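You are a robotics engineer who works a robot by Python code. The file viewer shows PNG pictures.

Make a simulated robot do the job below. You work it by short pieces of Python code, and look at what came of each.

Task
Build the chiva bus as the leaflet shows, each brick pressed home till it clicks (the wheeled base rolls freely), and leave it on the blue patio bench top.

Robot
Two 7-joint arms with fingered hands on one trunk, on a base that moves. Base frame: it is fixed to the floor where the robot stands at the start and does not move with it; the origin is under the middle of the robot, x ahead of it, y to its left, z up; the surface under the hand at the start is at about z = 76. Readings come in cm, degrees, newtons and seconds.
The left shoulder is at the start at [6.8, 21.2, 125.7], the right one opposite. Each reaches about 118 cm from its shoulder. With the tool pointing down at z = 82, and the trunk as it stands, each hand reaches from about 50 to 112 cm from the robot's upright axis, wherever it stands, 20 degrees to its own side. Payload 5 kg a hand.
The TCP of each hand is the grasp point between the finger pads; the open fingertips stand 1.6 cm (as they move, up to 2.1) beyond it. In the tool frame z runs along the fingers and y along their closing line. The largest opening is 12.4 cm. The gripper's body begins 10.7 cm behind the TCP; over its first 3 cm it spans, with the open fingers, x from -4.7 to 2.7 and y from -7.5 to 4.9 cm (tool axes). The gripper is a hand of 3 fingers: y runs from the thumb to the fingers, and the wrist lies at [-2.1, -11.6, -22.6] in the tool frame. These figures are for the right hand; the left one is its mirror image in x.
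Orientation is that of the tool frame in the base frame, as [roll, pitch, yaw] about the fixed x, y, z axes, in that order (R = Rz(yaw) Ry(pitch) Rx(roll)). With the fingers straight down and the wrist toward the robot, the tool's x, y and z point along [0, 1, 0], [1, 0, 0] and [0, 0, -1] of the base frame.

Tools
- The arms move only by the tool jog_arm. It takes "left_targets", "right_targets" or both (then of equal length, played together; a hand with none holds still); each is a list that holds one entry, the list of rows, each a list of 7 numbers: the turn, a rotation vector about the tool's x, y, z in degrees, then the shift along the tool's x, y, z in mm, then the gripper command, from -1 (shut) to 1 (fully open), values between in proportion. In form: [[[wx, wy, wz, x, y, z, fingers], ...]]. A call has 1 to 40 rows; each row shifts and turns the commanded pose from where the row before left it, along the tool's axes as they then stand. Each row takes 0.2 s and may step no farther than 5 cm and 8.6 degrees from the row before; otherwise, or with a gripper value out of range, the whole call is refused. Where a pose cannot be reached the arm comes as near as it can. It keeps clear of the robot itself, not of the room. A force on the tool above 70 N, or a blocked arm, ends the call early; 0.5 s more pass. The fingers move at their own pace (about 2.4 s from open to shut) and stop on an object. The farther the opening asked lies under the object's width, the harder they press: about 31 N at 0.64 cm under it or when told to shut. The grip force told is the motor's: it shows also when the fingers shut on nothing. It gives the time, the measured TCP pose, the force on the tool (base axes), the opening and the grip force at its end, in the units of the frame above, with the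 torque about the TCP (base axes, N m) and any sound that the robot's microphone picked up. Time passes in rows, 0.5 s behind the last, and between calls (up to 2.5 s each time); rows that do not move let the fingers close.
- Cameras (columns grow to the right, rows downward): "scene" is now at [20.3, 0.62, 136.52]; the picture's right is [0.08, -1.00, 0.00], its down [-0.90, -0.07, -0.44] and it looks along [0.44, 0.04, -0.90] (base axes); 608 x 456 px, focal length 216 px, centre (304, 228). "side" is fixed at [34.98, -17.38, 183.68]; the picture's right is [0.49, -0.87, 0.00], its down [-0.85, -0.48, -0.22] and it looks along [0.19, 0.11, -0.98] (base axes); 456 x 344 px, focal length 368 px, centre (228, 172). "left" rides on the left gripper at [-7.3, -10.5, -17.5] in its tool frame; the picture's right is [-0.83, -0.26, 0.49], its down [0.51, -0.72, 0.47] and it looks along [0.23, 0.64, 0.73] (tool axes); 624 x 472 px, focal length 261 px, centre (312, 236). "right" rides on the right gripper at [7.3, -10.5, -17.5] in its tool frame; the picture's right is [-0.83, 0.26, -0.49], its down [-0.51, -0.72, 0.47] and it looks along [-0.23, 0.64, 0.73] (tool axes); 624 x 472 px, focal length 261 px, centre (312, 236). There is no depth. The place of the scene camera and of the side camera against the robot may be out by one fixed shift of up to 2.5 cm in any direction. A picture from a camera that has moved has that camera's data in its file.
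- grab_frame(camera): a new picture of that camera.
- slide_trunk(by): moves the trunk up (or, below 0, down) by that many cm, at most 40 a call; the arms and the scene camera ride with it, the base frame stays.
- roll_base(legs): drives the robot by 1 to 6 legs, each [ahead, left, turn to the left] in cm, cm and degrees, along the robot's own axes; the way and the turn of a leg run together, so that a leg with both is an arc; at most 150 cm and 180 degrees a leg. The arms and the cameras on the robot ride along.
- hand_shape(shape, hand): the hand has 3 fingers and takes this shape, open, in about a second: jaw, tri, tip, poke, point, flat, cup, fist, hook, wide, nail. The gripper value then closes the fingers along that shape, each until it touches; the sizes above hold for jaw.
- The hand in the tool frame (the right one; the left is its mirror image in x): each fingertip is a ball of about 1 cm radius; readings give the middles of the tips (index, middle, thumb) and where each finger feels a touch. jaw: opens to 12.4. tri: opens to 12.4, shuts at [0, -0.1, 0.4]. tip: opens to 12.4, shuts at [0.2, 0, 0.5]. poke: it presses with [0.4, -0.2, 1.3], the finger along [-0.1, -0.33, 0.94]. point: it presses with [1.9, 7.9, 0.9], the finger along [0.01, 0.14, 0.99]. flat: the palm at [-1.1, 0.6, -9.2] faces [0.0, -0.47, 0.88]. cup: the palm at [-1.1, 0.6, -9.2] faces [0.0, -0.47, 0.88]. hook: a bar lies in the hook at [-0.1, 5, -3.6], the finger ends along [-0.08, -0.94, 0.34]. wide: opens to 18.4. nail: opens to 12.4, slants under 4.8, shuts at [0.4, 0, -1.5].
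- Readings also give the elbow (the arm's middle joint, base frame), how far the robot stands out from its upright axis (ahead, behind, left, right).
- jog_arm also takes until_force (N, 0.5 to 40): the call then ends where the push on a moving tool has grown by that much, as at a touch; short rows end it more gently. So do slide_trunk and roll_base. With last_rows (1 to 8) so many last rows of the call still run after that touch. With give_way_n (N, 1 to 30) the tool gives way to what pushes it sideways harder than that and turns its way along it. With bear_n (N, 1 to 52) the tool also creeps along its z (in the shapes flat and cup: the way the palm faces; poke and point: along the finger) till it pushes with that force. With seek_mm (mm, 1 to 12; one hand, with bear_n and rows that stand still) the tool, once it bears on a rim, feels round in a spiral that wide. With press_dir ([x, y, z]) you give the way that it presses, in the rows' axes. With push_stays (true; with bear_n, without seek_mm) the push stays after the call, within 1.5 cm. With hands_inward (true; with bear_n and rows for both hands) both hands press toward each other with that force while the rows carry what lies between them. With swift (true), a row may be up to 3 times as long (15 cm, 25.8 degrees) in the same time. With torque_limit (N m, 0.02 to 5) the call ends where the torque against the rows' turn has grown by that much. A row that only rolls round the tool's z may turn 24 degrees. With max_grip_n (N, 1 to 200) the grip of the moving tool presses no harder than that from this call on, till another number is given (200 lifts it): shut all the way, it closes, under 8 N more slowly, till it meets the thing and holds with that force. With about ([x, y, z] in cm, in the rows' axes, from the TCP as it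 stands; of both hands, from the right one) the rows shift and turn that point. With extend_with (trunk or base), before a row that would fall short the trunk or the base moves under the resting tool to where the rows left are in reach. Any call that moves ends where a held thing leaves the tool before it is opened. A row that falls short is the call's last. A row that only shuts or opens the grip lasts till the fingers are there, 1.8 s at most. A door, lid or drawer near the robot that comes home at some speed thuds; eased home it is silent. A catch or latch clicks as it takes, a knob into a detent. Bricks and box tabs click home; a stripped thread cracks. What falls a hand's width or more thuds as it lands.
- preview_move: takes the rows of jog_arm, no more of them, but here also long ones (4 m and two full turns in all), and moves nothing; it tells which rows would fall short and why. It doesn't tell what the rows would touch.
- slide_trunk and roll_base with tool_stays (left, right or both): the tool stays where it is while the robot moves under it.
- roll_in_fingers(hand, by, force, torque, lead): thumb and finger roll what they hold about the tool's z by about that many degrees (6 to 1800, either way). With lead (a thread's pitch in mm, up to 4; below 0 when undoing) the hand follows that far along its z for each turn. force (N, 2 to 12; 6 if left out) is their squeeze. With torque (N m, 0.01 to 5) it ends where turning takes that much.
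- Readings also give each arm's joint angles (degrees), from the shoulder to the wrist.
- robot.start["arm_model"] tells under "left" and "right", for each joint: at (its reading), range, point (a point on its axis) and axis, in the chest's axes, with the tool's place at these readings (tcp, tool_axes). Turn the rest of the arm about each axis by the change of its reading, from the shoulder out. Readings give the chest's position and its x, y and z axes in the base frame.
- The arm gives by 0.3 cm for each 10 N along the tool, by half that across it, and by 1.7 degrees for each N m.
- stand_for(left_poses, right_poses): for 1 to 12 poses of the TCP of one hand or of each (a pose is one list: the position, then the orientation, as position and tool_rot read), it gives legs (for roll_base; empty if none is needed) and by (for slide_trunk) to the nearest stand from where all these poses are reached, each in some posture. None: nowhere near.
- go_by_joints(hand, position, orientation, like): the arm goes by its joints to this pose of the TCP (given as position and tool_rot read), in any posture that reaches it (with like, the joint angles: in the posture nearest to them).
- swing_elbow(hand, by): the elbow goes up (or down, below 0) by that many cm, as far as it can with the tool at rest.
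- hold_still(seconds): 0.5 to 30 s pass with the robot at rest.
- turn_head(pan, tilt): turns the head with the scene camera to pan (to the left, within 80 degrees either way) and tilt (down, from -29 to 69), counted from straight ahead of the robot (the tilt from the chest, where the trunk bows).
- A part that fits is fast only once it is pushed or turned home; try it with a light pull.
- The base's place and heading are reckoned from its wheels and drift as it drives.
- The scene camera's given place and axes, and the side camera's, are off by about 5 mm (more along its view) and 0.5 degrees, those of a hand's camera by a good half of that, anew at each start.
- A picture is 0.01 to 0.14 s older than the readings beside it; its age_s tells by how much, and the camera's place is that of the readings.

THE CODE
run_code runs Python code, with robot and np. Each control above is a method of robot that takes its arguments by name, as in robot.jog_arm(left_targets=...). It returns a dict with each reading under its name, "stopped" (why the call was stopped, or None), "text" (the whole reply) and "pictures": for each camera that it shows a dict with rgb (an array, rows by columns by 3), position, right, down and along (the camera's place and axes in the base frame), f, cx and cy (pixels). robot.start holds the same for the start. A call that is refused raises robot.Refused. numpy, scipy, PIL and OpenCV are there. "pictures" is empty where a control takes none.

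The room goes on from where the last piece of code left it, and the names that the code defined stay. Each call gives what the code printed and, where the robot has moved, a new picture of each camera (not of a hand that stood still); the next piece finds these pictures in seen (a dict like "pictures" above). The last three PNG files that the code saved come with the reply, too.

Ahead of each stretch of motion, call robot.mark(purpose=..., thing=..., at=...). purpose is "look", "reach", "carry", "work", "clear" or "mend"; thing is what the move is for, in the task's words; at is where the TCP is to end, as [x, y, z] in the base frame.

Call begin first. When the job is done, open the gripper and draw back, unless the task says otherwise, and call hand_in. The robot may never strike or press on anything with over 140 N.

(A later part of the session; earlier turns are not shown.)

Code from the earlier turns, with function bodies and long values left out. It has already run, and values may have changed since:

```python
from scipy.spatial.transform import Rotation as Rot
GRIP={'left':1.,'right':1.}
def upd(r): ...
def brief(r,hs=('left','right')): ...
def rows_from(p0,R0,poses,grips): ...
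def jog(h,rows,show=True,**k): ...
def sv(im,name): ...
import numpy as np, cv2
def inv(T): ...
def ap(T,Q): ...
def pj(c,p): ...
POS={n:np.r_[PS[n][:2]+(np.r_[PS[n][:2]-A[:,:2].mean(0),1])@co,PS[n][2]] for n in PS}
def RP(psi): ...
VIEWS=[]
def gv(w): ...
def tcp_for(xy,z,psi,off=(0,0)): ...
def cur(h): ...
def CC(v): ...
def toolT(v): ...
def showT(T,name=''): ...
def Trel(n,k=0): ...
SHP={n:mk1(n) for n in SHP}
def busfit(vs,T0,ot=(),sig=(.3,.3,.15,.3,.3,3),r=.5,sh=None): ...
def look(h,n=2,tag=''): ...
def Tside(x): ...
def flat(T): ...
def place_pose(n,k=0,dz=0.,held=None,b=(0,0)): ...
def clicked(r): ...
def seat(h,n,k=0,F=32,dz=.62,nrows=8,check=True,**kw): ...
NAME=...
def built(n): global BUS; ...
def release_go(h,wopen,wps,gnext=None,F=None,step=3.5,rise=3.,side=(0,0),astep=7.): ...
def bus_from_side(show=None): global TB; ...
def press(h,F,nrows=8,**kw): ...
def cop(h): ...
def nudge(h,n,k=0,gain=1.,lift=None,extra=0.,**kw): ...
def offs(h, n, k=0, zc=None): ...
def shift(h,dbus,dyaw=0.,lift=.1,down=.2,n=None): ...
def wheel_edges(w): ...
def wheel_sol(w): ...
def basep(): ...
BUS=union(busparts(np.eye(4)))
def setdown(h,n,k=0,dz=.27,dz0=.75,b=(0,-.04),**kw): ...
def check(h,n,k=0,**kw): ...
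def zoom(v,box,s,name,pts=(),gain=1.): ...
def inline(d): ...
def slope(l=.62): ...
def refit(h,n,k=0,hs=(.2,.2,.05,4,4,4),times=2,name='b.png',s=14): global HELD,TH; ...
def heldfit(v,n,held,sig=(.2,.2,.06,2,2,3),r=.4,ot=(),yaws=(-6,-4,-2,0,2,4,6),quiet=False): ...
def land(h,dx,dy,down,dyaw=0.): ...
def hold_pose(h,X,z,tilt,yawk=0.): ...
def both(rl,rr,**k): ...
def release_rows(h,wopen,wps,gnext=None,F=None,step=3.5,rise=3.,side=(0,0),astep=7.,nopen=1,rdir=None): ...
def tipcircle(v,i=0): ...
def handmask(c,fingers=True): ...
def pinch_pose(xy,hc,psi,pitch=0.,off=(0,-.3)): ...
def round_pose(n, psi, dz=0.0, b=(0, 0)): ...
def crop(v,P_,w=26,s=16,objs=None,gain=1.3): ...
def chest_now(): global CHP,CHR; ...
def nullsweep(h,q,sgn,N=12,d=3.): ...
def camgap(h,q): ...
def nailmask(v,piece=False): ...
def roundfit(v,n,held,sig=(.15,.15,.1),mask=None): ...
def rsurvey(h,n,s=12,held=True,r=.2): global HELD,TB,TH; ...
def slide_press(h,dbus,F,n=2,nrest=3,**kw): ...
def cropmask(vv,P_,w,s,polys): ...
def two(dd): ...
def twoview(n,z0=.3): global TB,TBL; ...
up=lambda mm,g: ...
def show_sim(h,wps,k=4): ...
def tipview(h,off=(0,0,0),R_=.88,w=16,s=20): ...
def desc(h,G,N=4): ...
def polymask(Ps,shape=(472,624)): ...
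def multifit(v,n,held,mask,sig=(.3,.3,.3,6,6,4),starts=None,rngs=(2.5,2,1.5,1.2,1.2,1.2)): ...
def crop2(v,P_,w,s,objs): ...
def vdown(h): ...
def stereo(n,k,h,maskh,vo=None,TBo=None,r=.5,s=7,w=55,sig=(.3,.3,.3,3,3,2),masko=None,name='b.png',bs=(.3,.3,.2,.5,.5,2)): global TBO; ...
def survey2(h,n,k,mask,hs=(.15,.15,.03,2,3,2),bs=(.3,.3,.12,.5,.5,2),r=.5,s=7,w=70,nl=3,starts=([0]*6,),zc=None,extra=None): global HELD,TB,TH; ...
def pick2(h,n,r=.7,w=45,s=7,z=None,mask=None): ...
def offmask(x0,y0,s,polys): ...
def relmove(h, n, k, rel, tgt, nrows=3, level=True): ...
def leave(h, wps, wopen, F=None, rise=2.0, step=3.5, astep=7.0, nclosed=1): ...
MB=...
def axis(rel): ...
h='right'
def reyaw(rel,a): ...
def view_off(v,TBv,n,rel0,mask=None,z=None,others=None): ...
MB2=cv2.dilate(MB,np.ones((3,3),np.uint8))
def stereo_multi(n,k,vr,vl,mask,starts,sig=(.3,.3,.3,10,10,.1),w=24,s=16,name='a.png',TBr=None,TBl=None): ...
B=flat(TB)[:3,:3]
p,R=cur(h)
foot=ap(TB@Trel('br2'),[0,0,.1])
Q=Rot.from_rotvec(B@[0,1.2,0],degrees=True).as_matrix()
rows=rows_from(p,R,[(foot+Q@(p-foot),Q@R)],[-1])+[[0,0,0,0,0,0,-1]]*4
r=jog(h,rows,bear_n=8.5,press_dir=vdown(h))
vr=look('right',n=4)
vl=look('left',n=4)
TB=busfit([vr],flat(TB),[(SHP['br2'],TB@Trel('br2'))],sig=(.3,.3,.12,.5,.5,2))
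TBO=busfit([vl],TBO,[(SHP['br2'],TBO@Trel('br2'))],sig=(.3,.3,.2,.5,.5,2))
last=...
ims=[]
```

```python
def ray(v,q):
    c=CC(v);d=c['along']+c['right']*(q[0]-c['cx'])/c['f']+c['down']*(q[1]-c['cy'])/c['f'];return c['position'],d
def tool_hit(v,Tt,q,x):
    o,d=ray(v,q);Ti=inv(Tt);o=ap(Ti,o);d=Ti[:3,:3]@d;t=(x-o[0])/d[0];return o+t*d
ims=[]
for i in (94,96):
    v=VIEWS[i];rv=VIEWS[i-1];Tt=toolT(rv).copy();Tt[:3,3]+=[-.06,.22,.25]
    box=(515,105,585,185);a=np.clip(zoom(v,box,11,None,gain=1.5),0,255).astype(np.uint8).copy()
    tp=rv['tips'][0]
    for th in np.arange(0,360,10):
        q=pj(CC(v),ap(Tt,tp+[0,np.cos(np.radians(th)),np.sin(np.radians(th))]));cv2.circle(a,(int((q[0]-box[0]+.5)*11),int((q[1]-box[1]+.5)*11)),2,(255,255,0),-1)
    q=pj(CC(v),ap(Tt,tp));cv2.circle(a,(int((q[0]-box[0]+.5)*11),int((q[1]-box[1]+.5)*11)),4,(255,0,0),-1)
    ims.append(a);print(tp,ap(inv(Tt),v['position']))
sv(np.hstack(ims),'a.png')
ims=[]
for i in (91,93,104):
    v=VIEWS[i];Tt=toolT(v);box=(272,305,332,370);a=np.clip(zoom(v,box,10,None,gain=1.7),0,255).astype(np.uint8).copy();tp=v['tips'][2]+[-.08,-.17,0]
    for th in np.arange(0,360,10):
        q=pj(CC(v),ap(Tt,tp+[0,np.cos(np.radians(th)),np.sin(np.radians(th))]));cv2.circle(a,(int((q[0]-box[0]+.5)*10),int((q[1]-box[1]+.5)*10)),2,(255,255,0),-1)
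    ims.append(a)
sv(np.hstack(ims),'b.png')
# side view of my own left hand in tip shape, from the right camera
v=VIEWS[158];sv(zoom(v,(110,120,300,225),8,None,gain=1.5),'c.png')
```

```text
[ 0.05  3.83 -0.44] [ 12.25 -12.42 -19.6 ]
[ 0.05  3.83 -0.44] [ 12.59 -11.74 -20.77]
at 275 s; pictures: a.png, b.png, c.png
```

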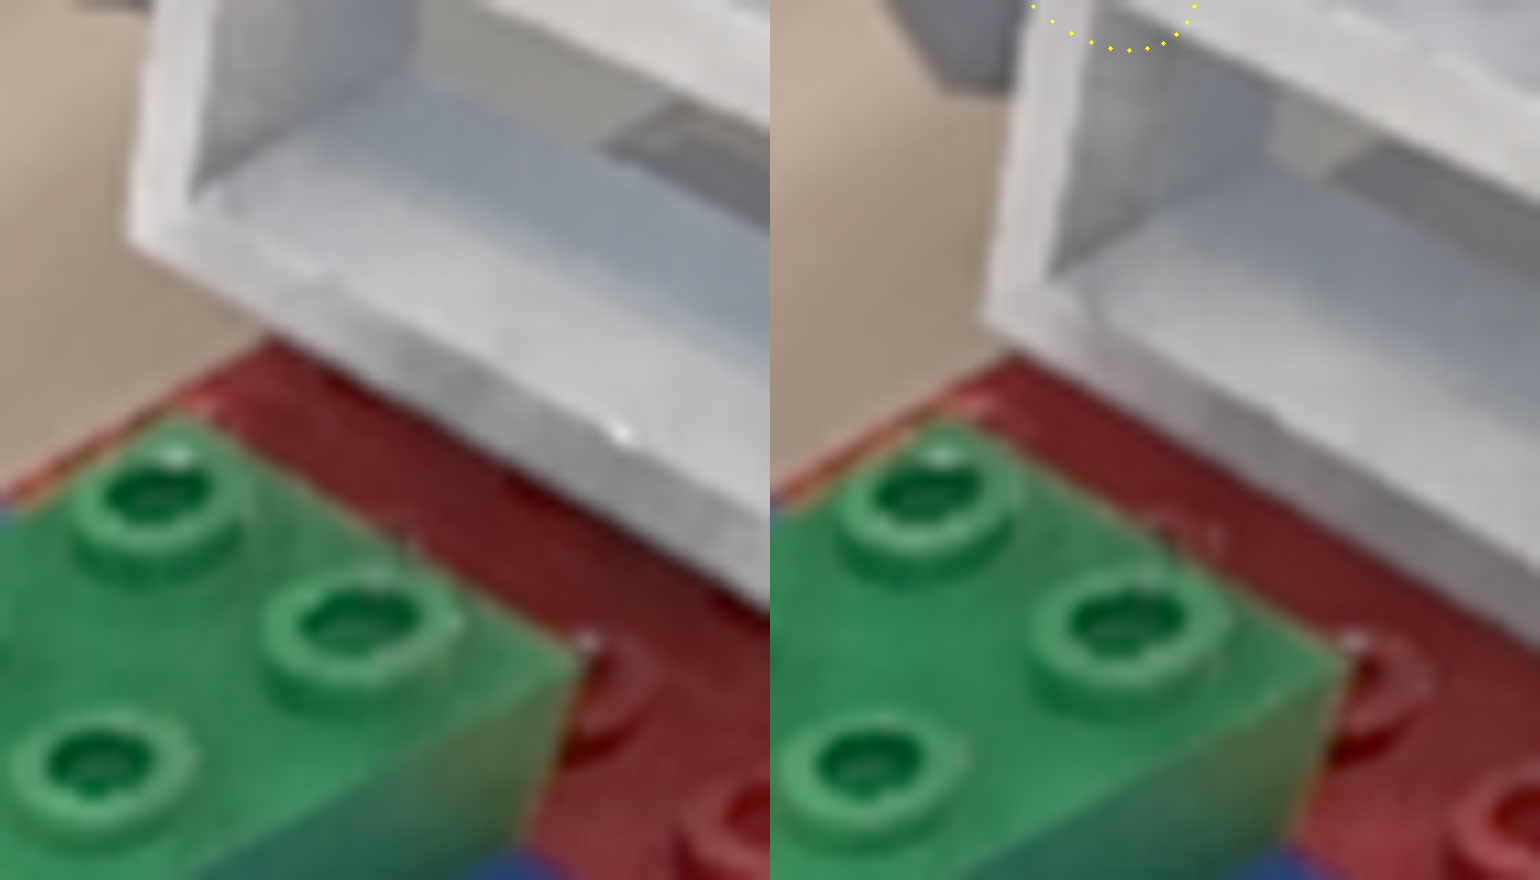

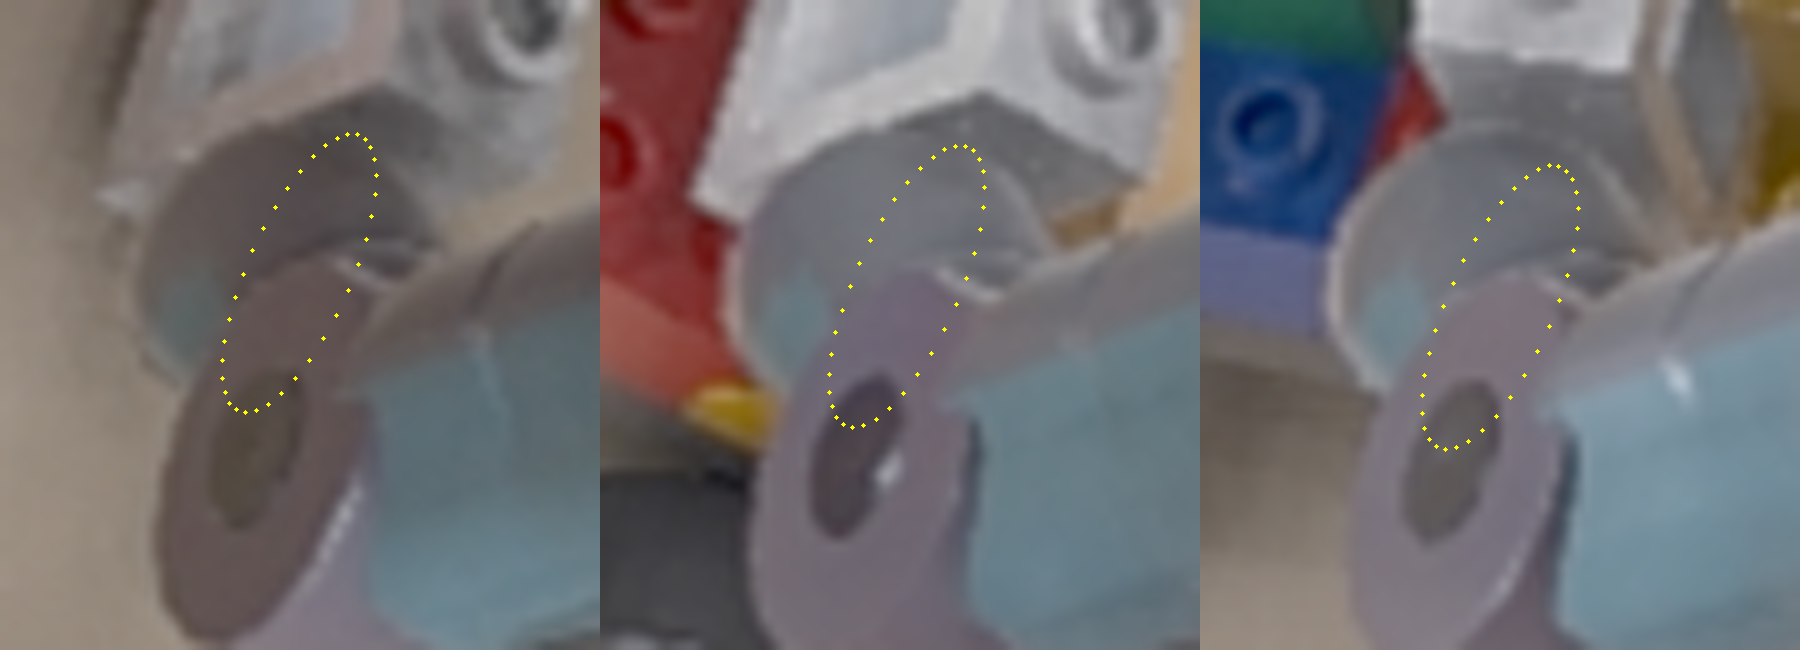

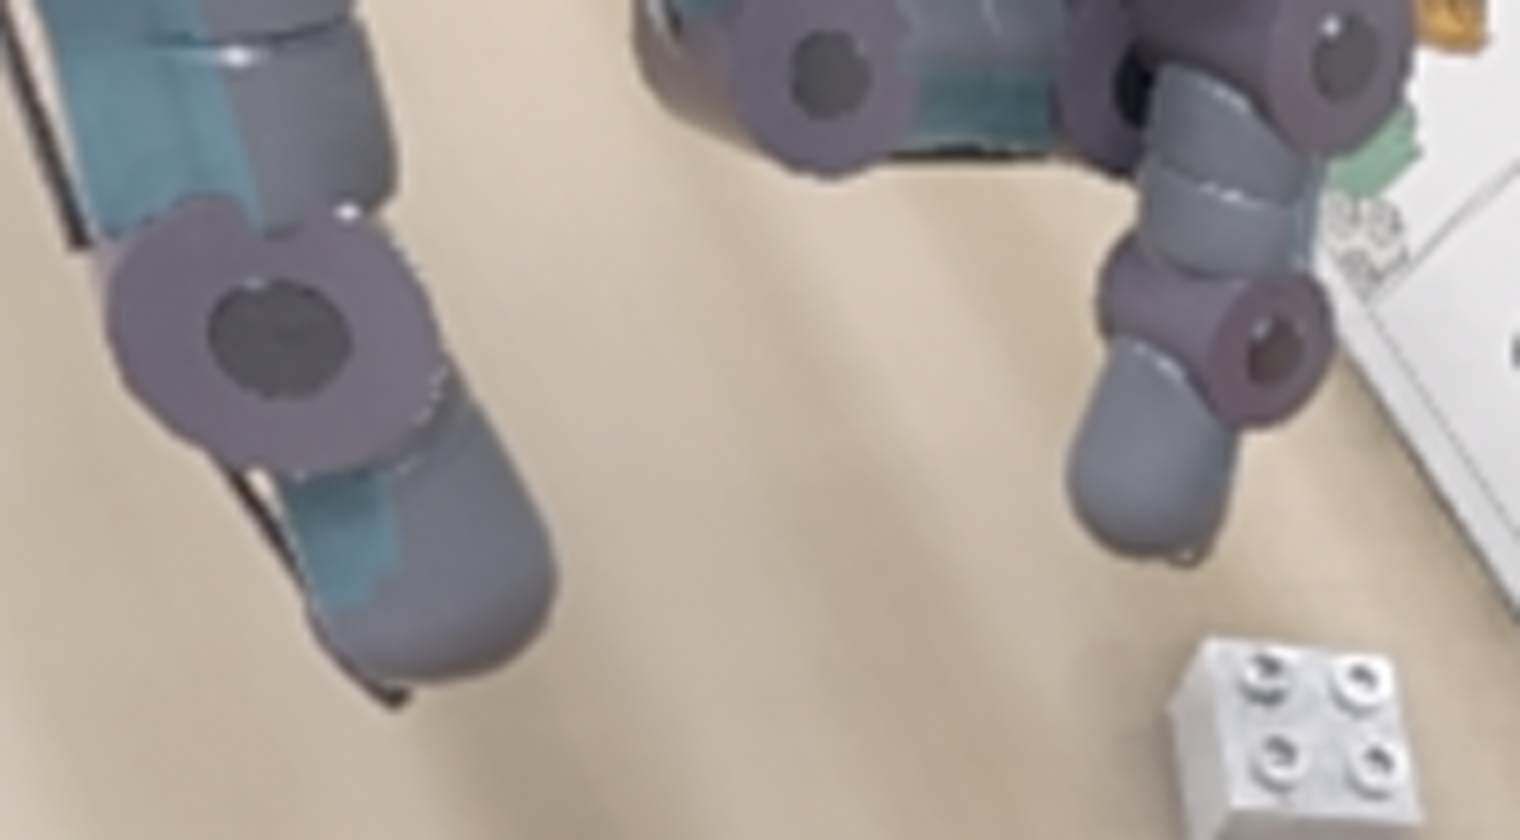

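```python
h='right';psi=POS['roof'][2]+90
H=tcp_for(POS['roof'][:2],80.0,psi,off=(0.15,-0.25));p,R=cur(h)
wps=[(np.array([59.5,-1.5,88.3]),RP(30)),(H[0]+[-.8,2,3],H[1]),H]
rows=release_rows(h,2.3,wps,gnext=gv(12.4),rise=4.4,F=8)
for i,r_ in enumerate(rows):
    if i<=4: r_[6]=rows[i][6] if i<2 else gv(2.3)
print(np.round(rows,1))
print(robot.preview_move(right_targets=[rows])['text'])
robot.mark(purpose='reach',thing=NAME['roof'],at=[float(a) for a in H[0]])
r=jog(h,rows)
r=upd(robot.hand_shape(shape='nail',hand='right'));GRIP[h]=1.;brief(r,(h,));print(r['right_fingertips'])
im=pick2(h,'roof',w=80,s=5);sv(im,'a.png')
vl=look('left',n=3);TBO=busfit([vl],TBO,sig=(.3,.3,.2,.5,.5,2));showT(TBO,'left bus')
sv(crop2(vl,ap(TBO,[-3,0,3]),w=70,s=5,objs=[(BUS,TBO)]),'b.png')
```

```text
[[  0.    0.    0.    0.6   0.3  -3.9  -1. ]
 [  0.    0.    0.    0.    0.    0.   -0.6]
 [ -0.    0.   -0.    2.8   1.7 -19.2  -0.6]
 [  0.4  -0.6   0.4  -4.1   0.8 -24.9  -0.6]
 [  1.5  -2.7   1.8 -31.8  -5.5  -2.3  -0.6]
 [  1.5  -2.7   1.8 -32.   -4.5  -0.6  -0.6]
 [  1.3  -2.4   1.8 -31.8  -3.5   2.3   1. ]
 [  0.    0.    2.4 -28.3  -1.9  15.5   1. ]
 [  0.    0.    2.4 -28.4  -0.7  15.5   1. ]
 [  0.    0.    2.4 -28.4   0.6  15.5   1. ]
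 [  0.    0.    0.8 -21.8   0.4  23.    1. ]
 [  0.    0.    0.   -8.5   0.   11.8   1. ]]
every row is in reach
right fingertips at the last pose, as now bent (base frame): [[65.5, -11.4, 79.4], [64.7, -13.4, 87.1], [62.8, -12.7, 79.6]]
t 278.6 stopped None
right [64.53, -12.0, 80.09] [-179.5, -0.3, 111.5] F [0.3, -0.6, 0.1] T [0.01, 0.03, 0.03] w 10.99 gf 0.2 q [54.8, 42.6, -31.4, 99.2, 45.8, -66.0, 9.0]
  | right joints allow a turn about the tool's z of: [90.0, -180.0]
t 279.7 stopped None
right [64.39, -12.12, 80.07] [-179.5, -0.2, 111.5] F [0.3, 0.1, 0.3] T [0.05, 0.03, -0.02] w 10.99 gf 0.1 q [54.7, 42.7, -31.4, 99.4, 45.7, -66.0, 9.1]
[[-0.05, 7.01, 0.29], [-1.35, -0.36, -5.7], [0.02, -7.19, 0.25]]
  roof [ 64.17 -12.16 -68.6 ] 0.23 0.87 680
  in tool [ 0.   -0.26  4.16] rot [-179.54    0.19 -179.71]
  fit6 d [ 0.02 -0.07 -0.08  0.02  0.01  0.08] 0.3 0.77 1512 sd [0.01 0.03 0.03 0.14 0.11 0.08]
  left bus [52.01  2.37 79.19] rot [ -0.22  -0.18 -92.64]
at 283 s; pictures: scene, right, side, a.png, b.png
```

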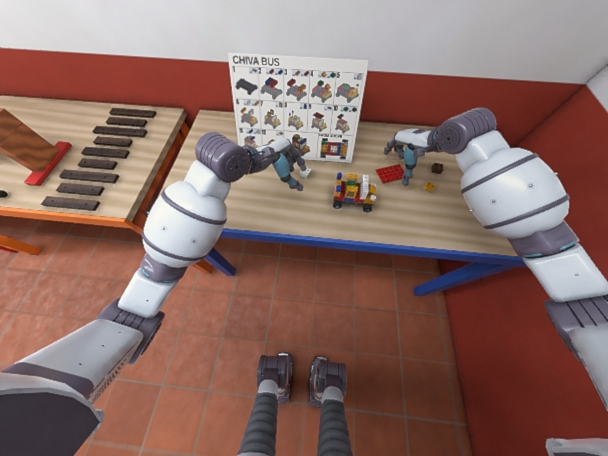

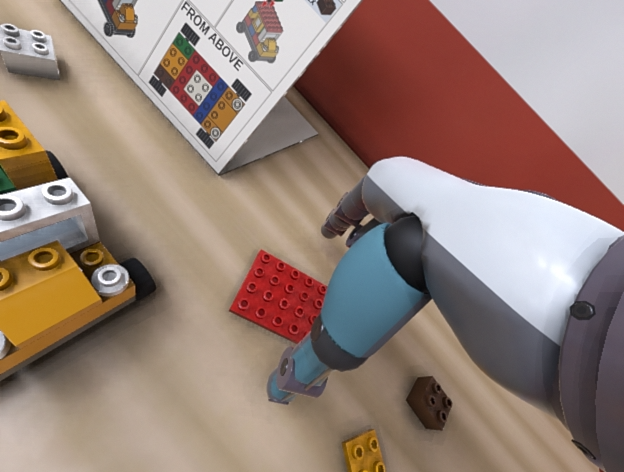

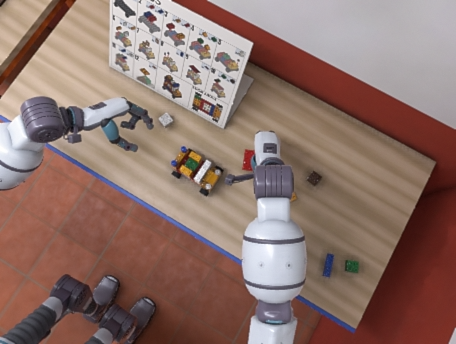

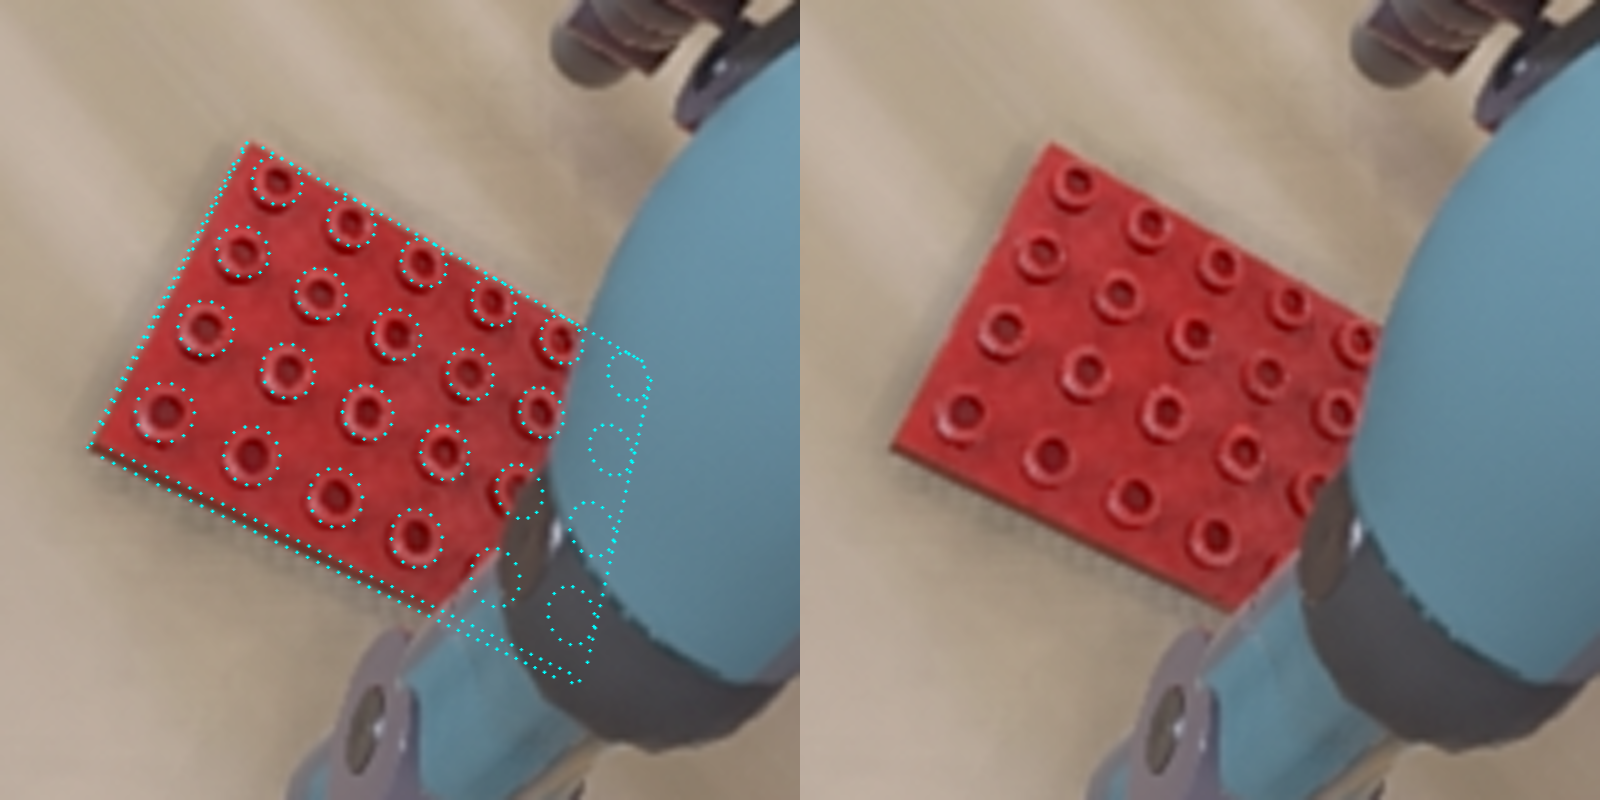

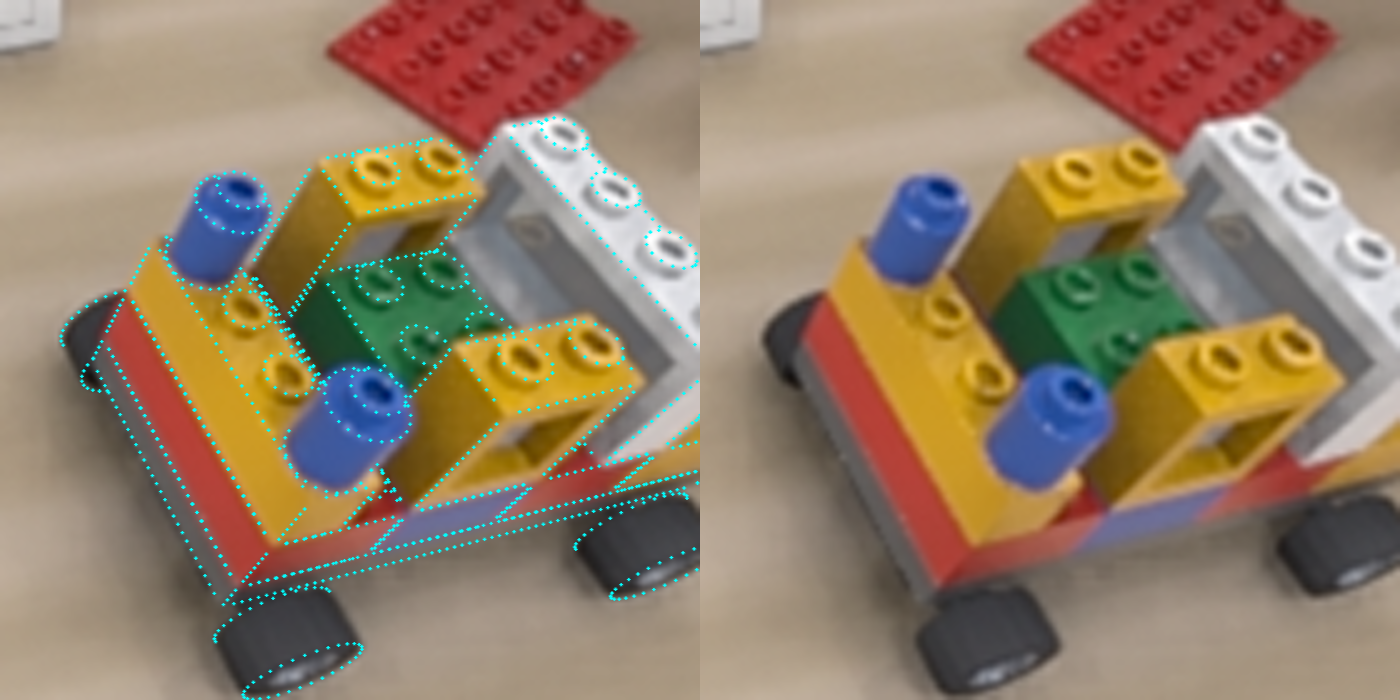

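```python
psi=POS['roof'][2]+90
G=tcp_for(POS['roof'][:2],77.35,psi,off=(0.1,-0.25));p,R=cur(h);print(G[0],p)
e=G[0]-p;ps=[(p+e*[a,a,b],G[1]) for a,b in ((.4,.12),(.8,.3),(1,.5),(1,.68),(1,.85),(1,1))]
robot.mark(purpose='reach',thing=NAME['roof'],at=[float(a) for a in G[0]])
r=jog(h,rows_from(p,R,ps,[gv(6.0)]*6),max_grip_n=8);print(r['right_fingertips'])
im=pick2(h,'roof',w=80,s=5);sv(im,'a.png')
vl=look('left',n=6);q=pj(CC(vl),cur(h)[0]);print(q)
sv(zoom(vl,(int(q[0]-45),int(q[1]-40),int(q[0]+45),int(q[1]+30)),14,None,gain=1.3),'b.png')
```

```text
[ 64.44 -12.16  77.35] [ 64.45 -12.07  80.03]
t 285.4 stopped None
right [64.46, -12.26, 77.33] [179.8, 0.0, 111.6] F [-0.1, 0.2, 0.2] T [-0.03, 0.01, -0.01] w 5.97 gf 0.1 q [53.1, 42.1, -31.7, 97.6, 44.6, -62.9, 8.1]
  | right joints allow a turn about the tool's z of: [100.0, -180.0]
[[0.1, 3.98, -0.56], [-1.35, -0.36, -5.7], [0.03, -4.06, -0.58]]
  roof [ 64.18 -12.11 -68.41] 0.26 0.91 539
  in tool [ 0.24 -0.21  1.47] rot [ 179.91    0.08 -179.9 ]
[466.81 210.3 ]
at 285 s; pictures: scene, right, side, a.png, b.png
```

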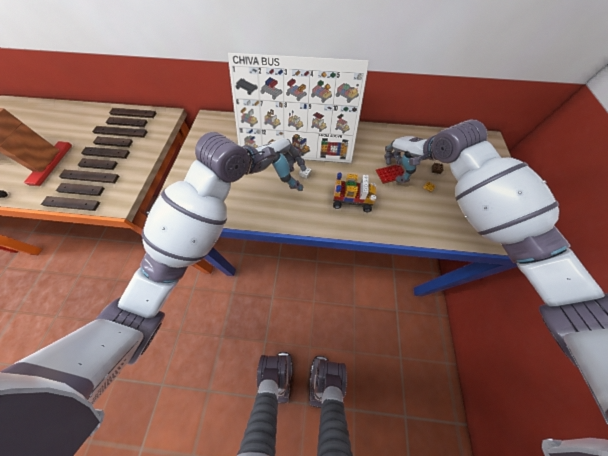

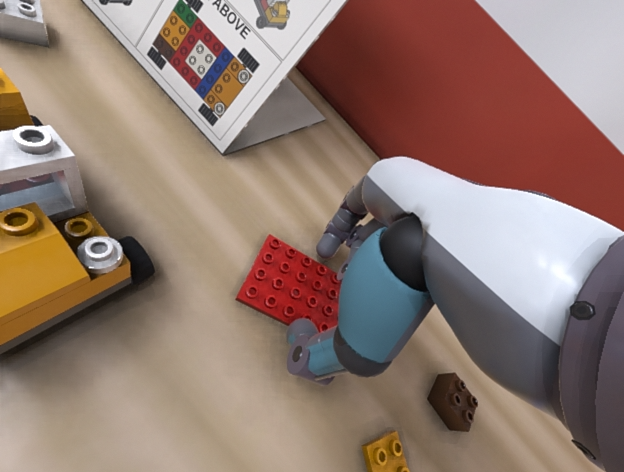

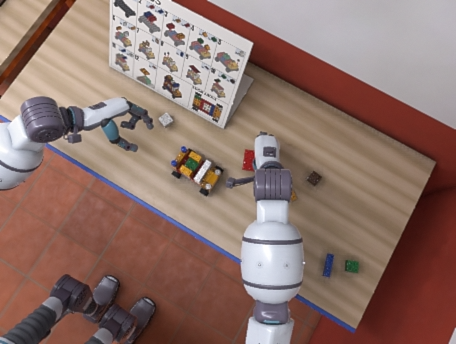

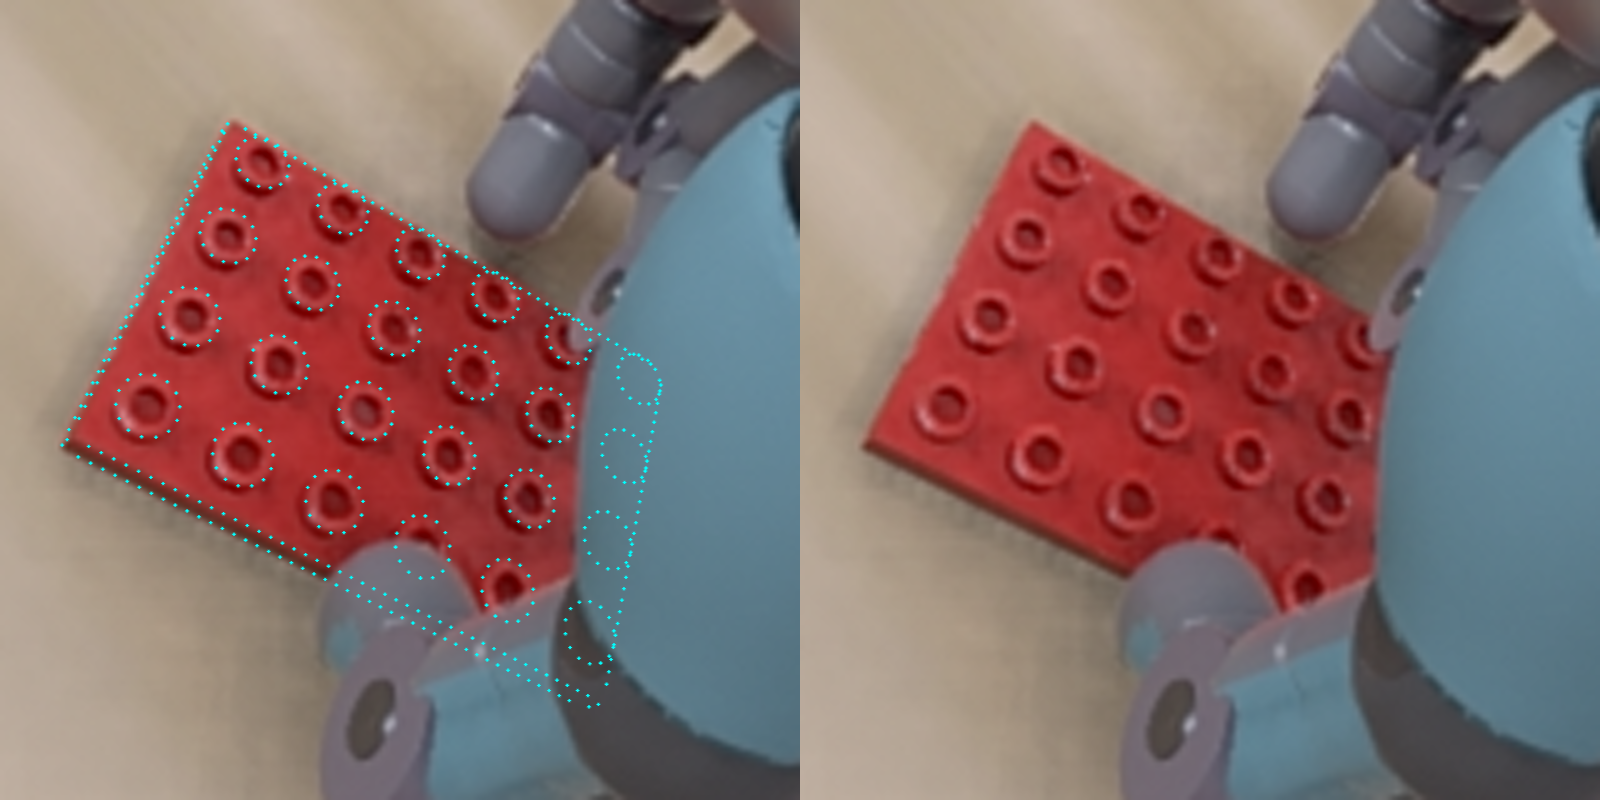

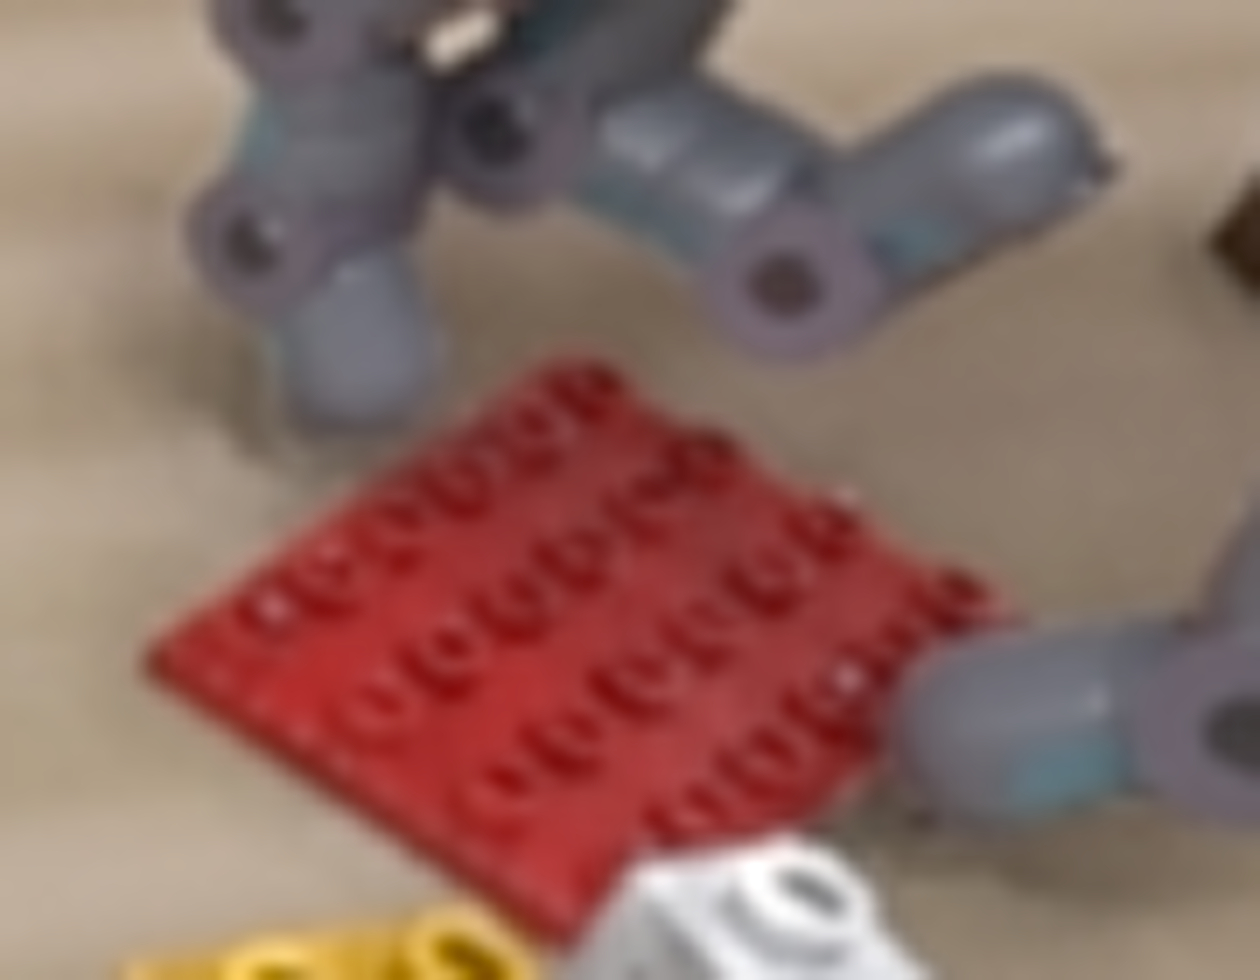

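```python
g=GRIP[h]
robot.mark(purpose='reach',thing=NAME['roof'],at=[64.44,-12.12,76.45])
r=jog(h,[[0,0,0,.6,.3,4,g],[0,0,0,0,0,1.5,g],[0,0,0,0,0,0,g],[0,0,0,0,0,0,g]],bear_n=3);print(r['right_fingertips'],r['right_mean force'])
im=pick2(h,'roof',w=60,s=7);sv(im,'a.png')
vl=look('left',n=6);q=pj(CC(vl),cur(h)[0])
sv(zoom(vl,(int(q[0]-45),int(q[1]-40),int(q[0]+45),int(q[1]+30)),14,None,gain=1.3),'b.png')
```

```text
t 286.4 stopped None
right [64.38, -12.22, 76.64] [179.9, 0.0, 111.6] F [-0.6, 0.4, 3.6] T [-0.07, 0.14, 0.0] w 5.96 gf 0.1 q [52.9, 41.8, -31.9, 97.1, 44.3, -62.5, 7.9]
  | right_touch: [-, -, [-0.47, -3.87, 0.67]]
  | right joints allow a turn about the tool's z of: [220.0, -180.0]
[[0.1, 3.98, -0.56], [-1.35, -0.36, -5.7], [0.11, -4.09, -0.7]] [-0.51, 0.06, 3.84]
  roof [ 64.07 -12.12 -68.38] 0.25 0.93 517
  in tool [ 0.16 -0.27  0.75] rot [ 179.98   -0.04 -179.87]
at 286 s; pictures: scene, right, side, a.png, b.png
```

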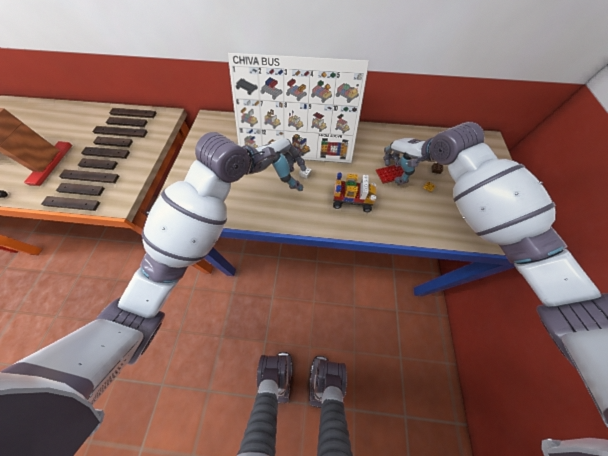

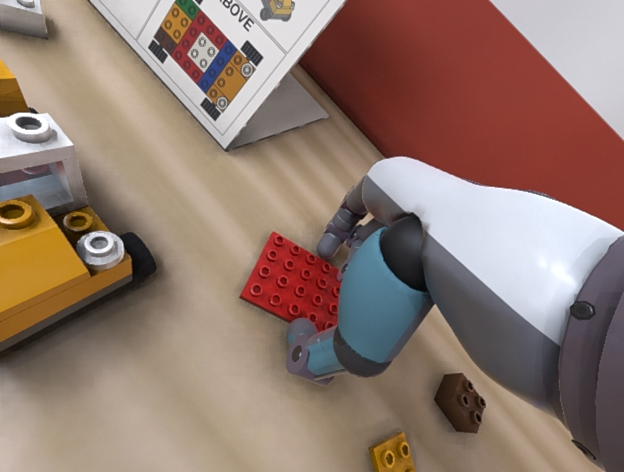

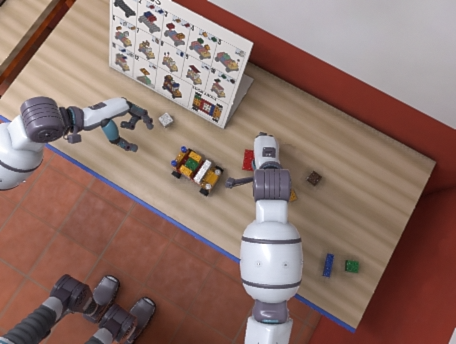

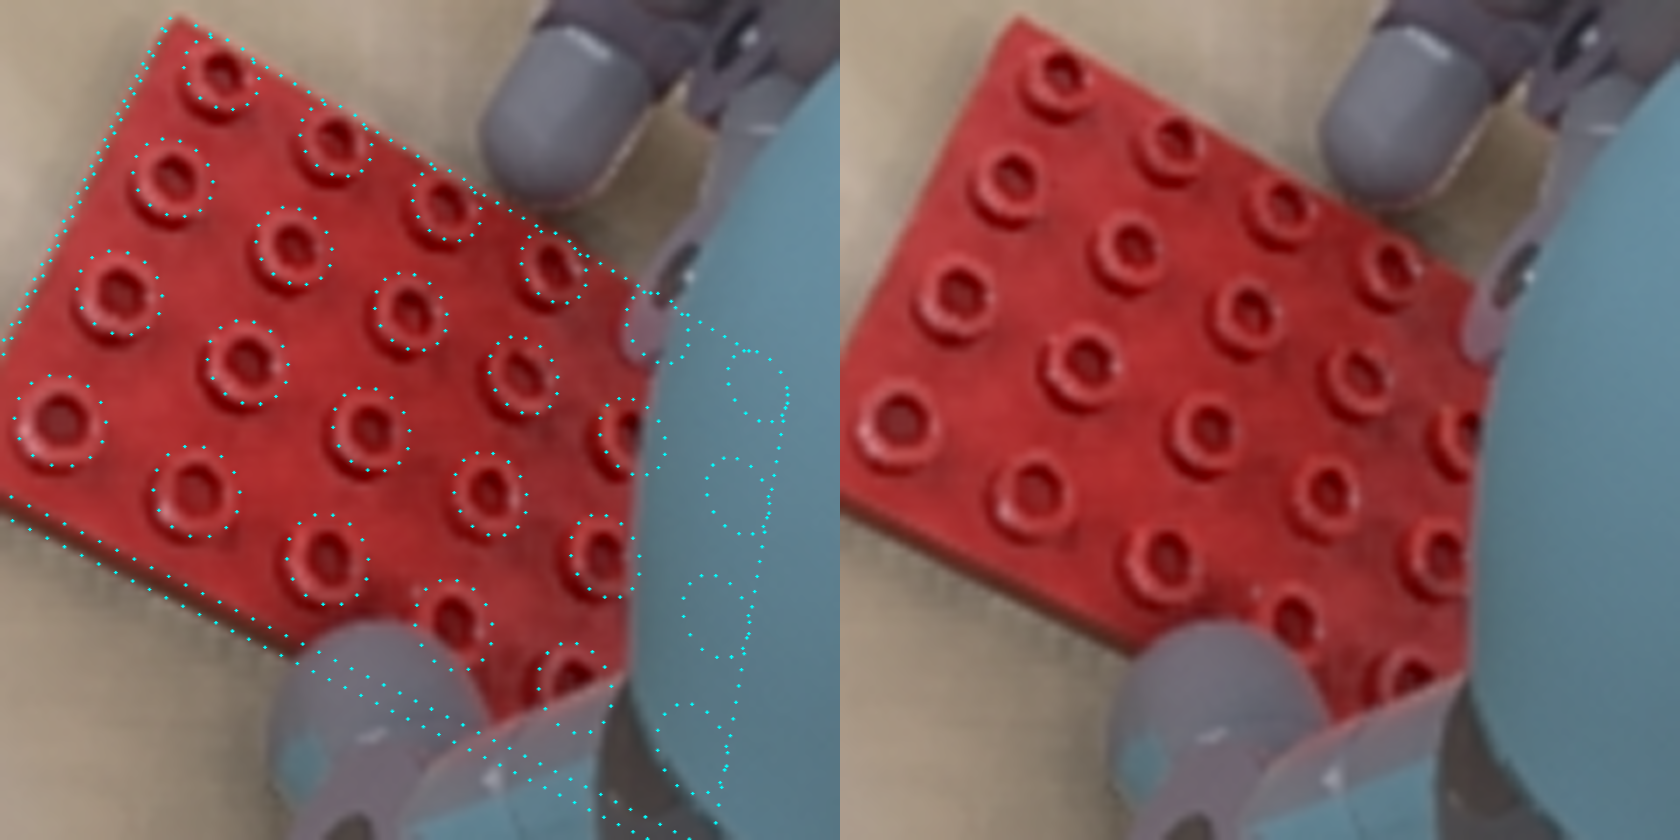

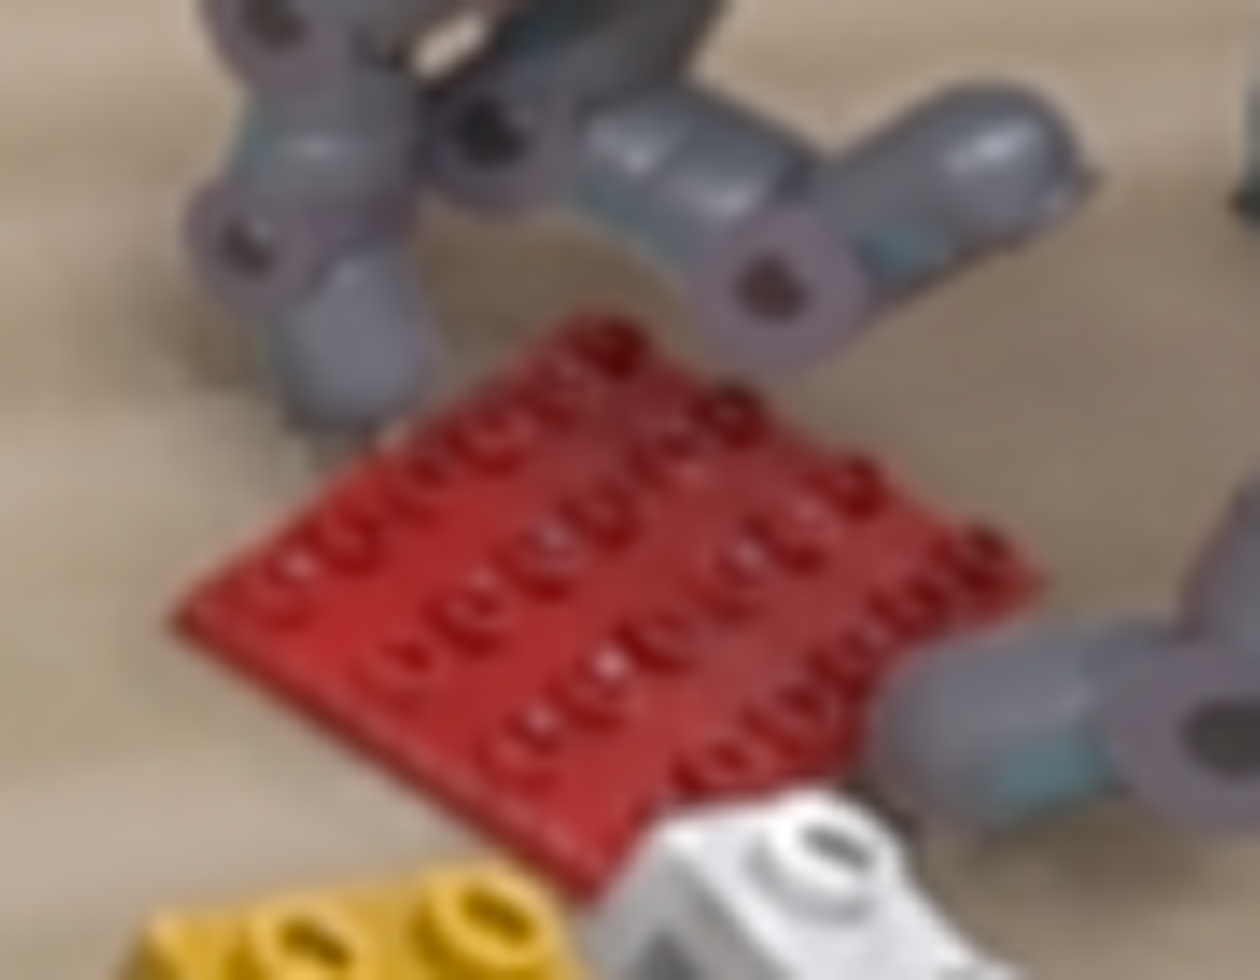

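```python
robot.mark(purpose='reach',thing=NAME['roof'],at=[64.38,-12.2,75.9])
g1,g2=gv(5.6),gv(5.25)
r=jog(h,[[0,0,0,0,0,1.5,g1],[0,0,0,0,0,1,g1],[0,0,0,0,0,0,g1],[0,0,0,0,0,1,g2],[0,0,0,0,0,1,g2],[0,0,0,0,0,0,g2],[0,0,0,0,0,0,g2]],bear_n=3.5,max_grip_n=8);print(r['right_fingertips'],r['right_mean force'])
im=pick2(h,'roof',w=60,s=7);sv(im,'a.png')
vl=look('left',n=6);q=pj(CC(vl),cur(h)[0])
sv(zoom(vl,(int(q[0]-45),int(q[1]-40),int(q[0]+45),int(q[1]+30)),14,None,gain=1.3),'b.png')
```

```text
t 288.0 stopped None
right [64.47, -12.22, 76.67] [179.9, -0.2, 111.5] F [-0.5, 0.7, 3.0] T [-0.02, 0.05, 0.02] w 5.85 gf 5.3 q [52.8, 41.8, -31.8, 97.1, 44.2, -62.3, 8.0]
  | right_touch: [[0.24, 3.12, 0.0], -, [0.02, -3.31, 0.09]]
  | right joints allow a turn about the tool's z of: [220.0, -180.0]
[[0.09, 3.7, -0.61], [-1.29, -0.42, -6.6], [0.11, -3.8, -0.79]] [-0.89, -0.18, 3.86]
  roof [ 64.19 -12.15 -68.46] 0.26 0.91 496
  in tool [ 0.15 -0.22  0.68] rot [ 179.95    0.13 -179.89]
at 288 s; pictures: scene, side, a.png, b.png
```

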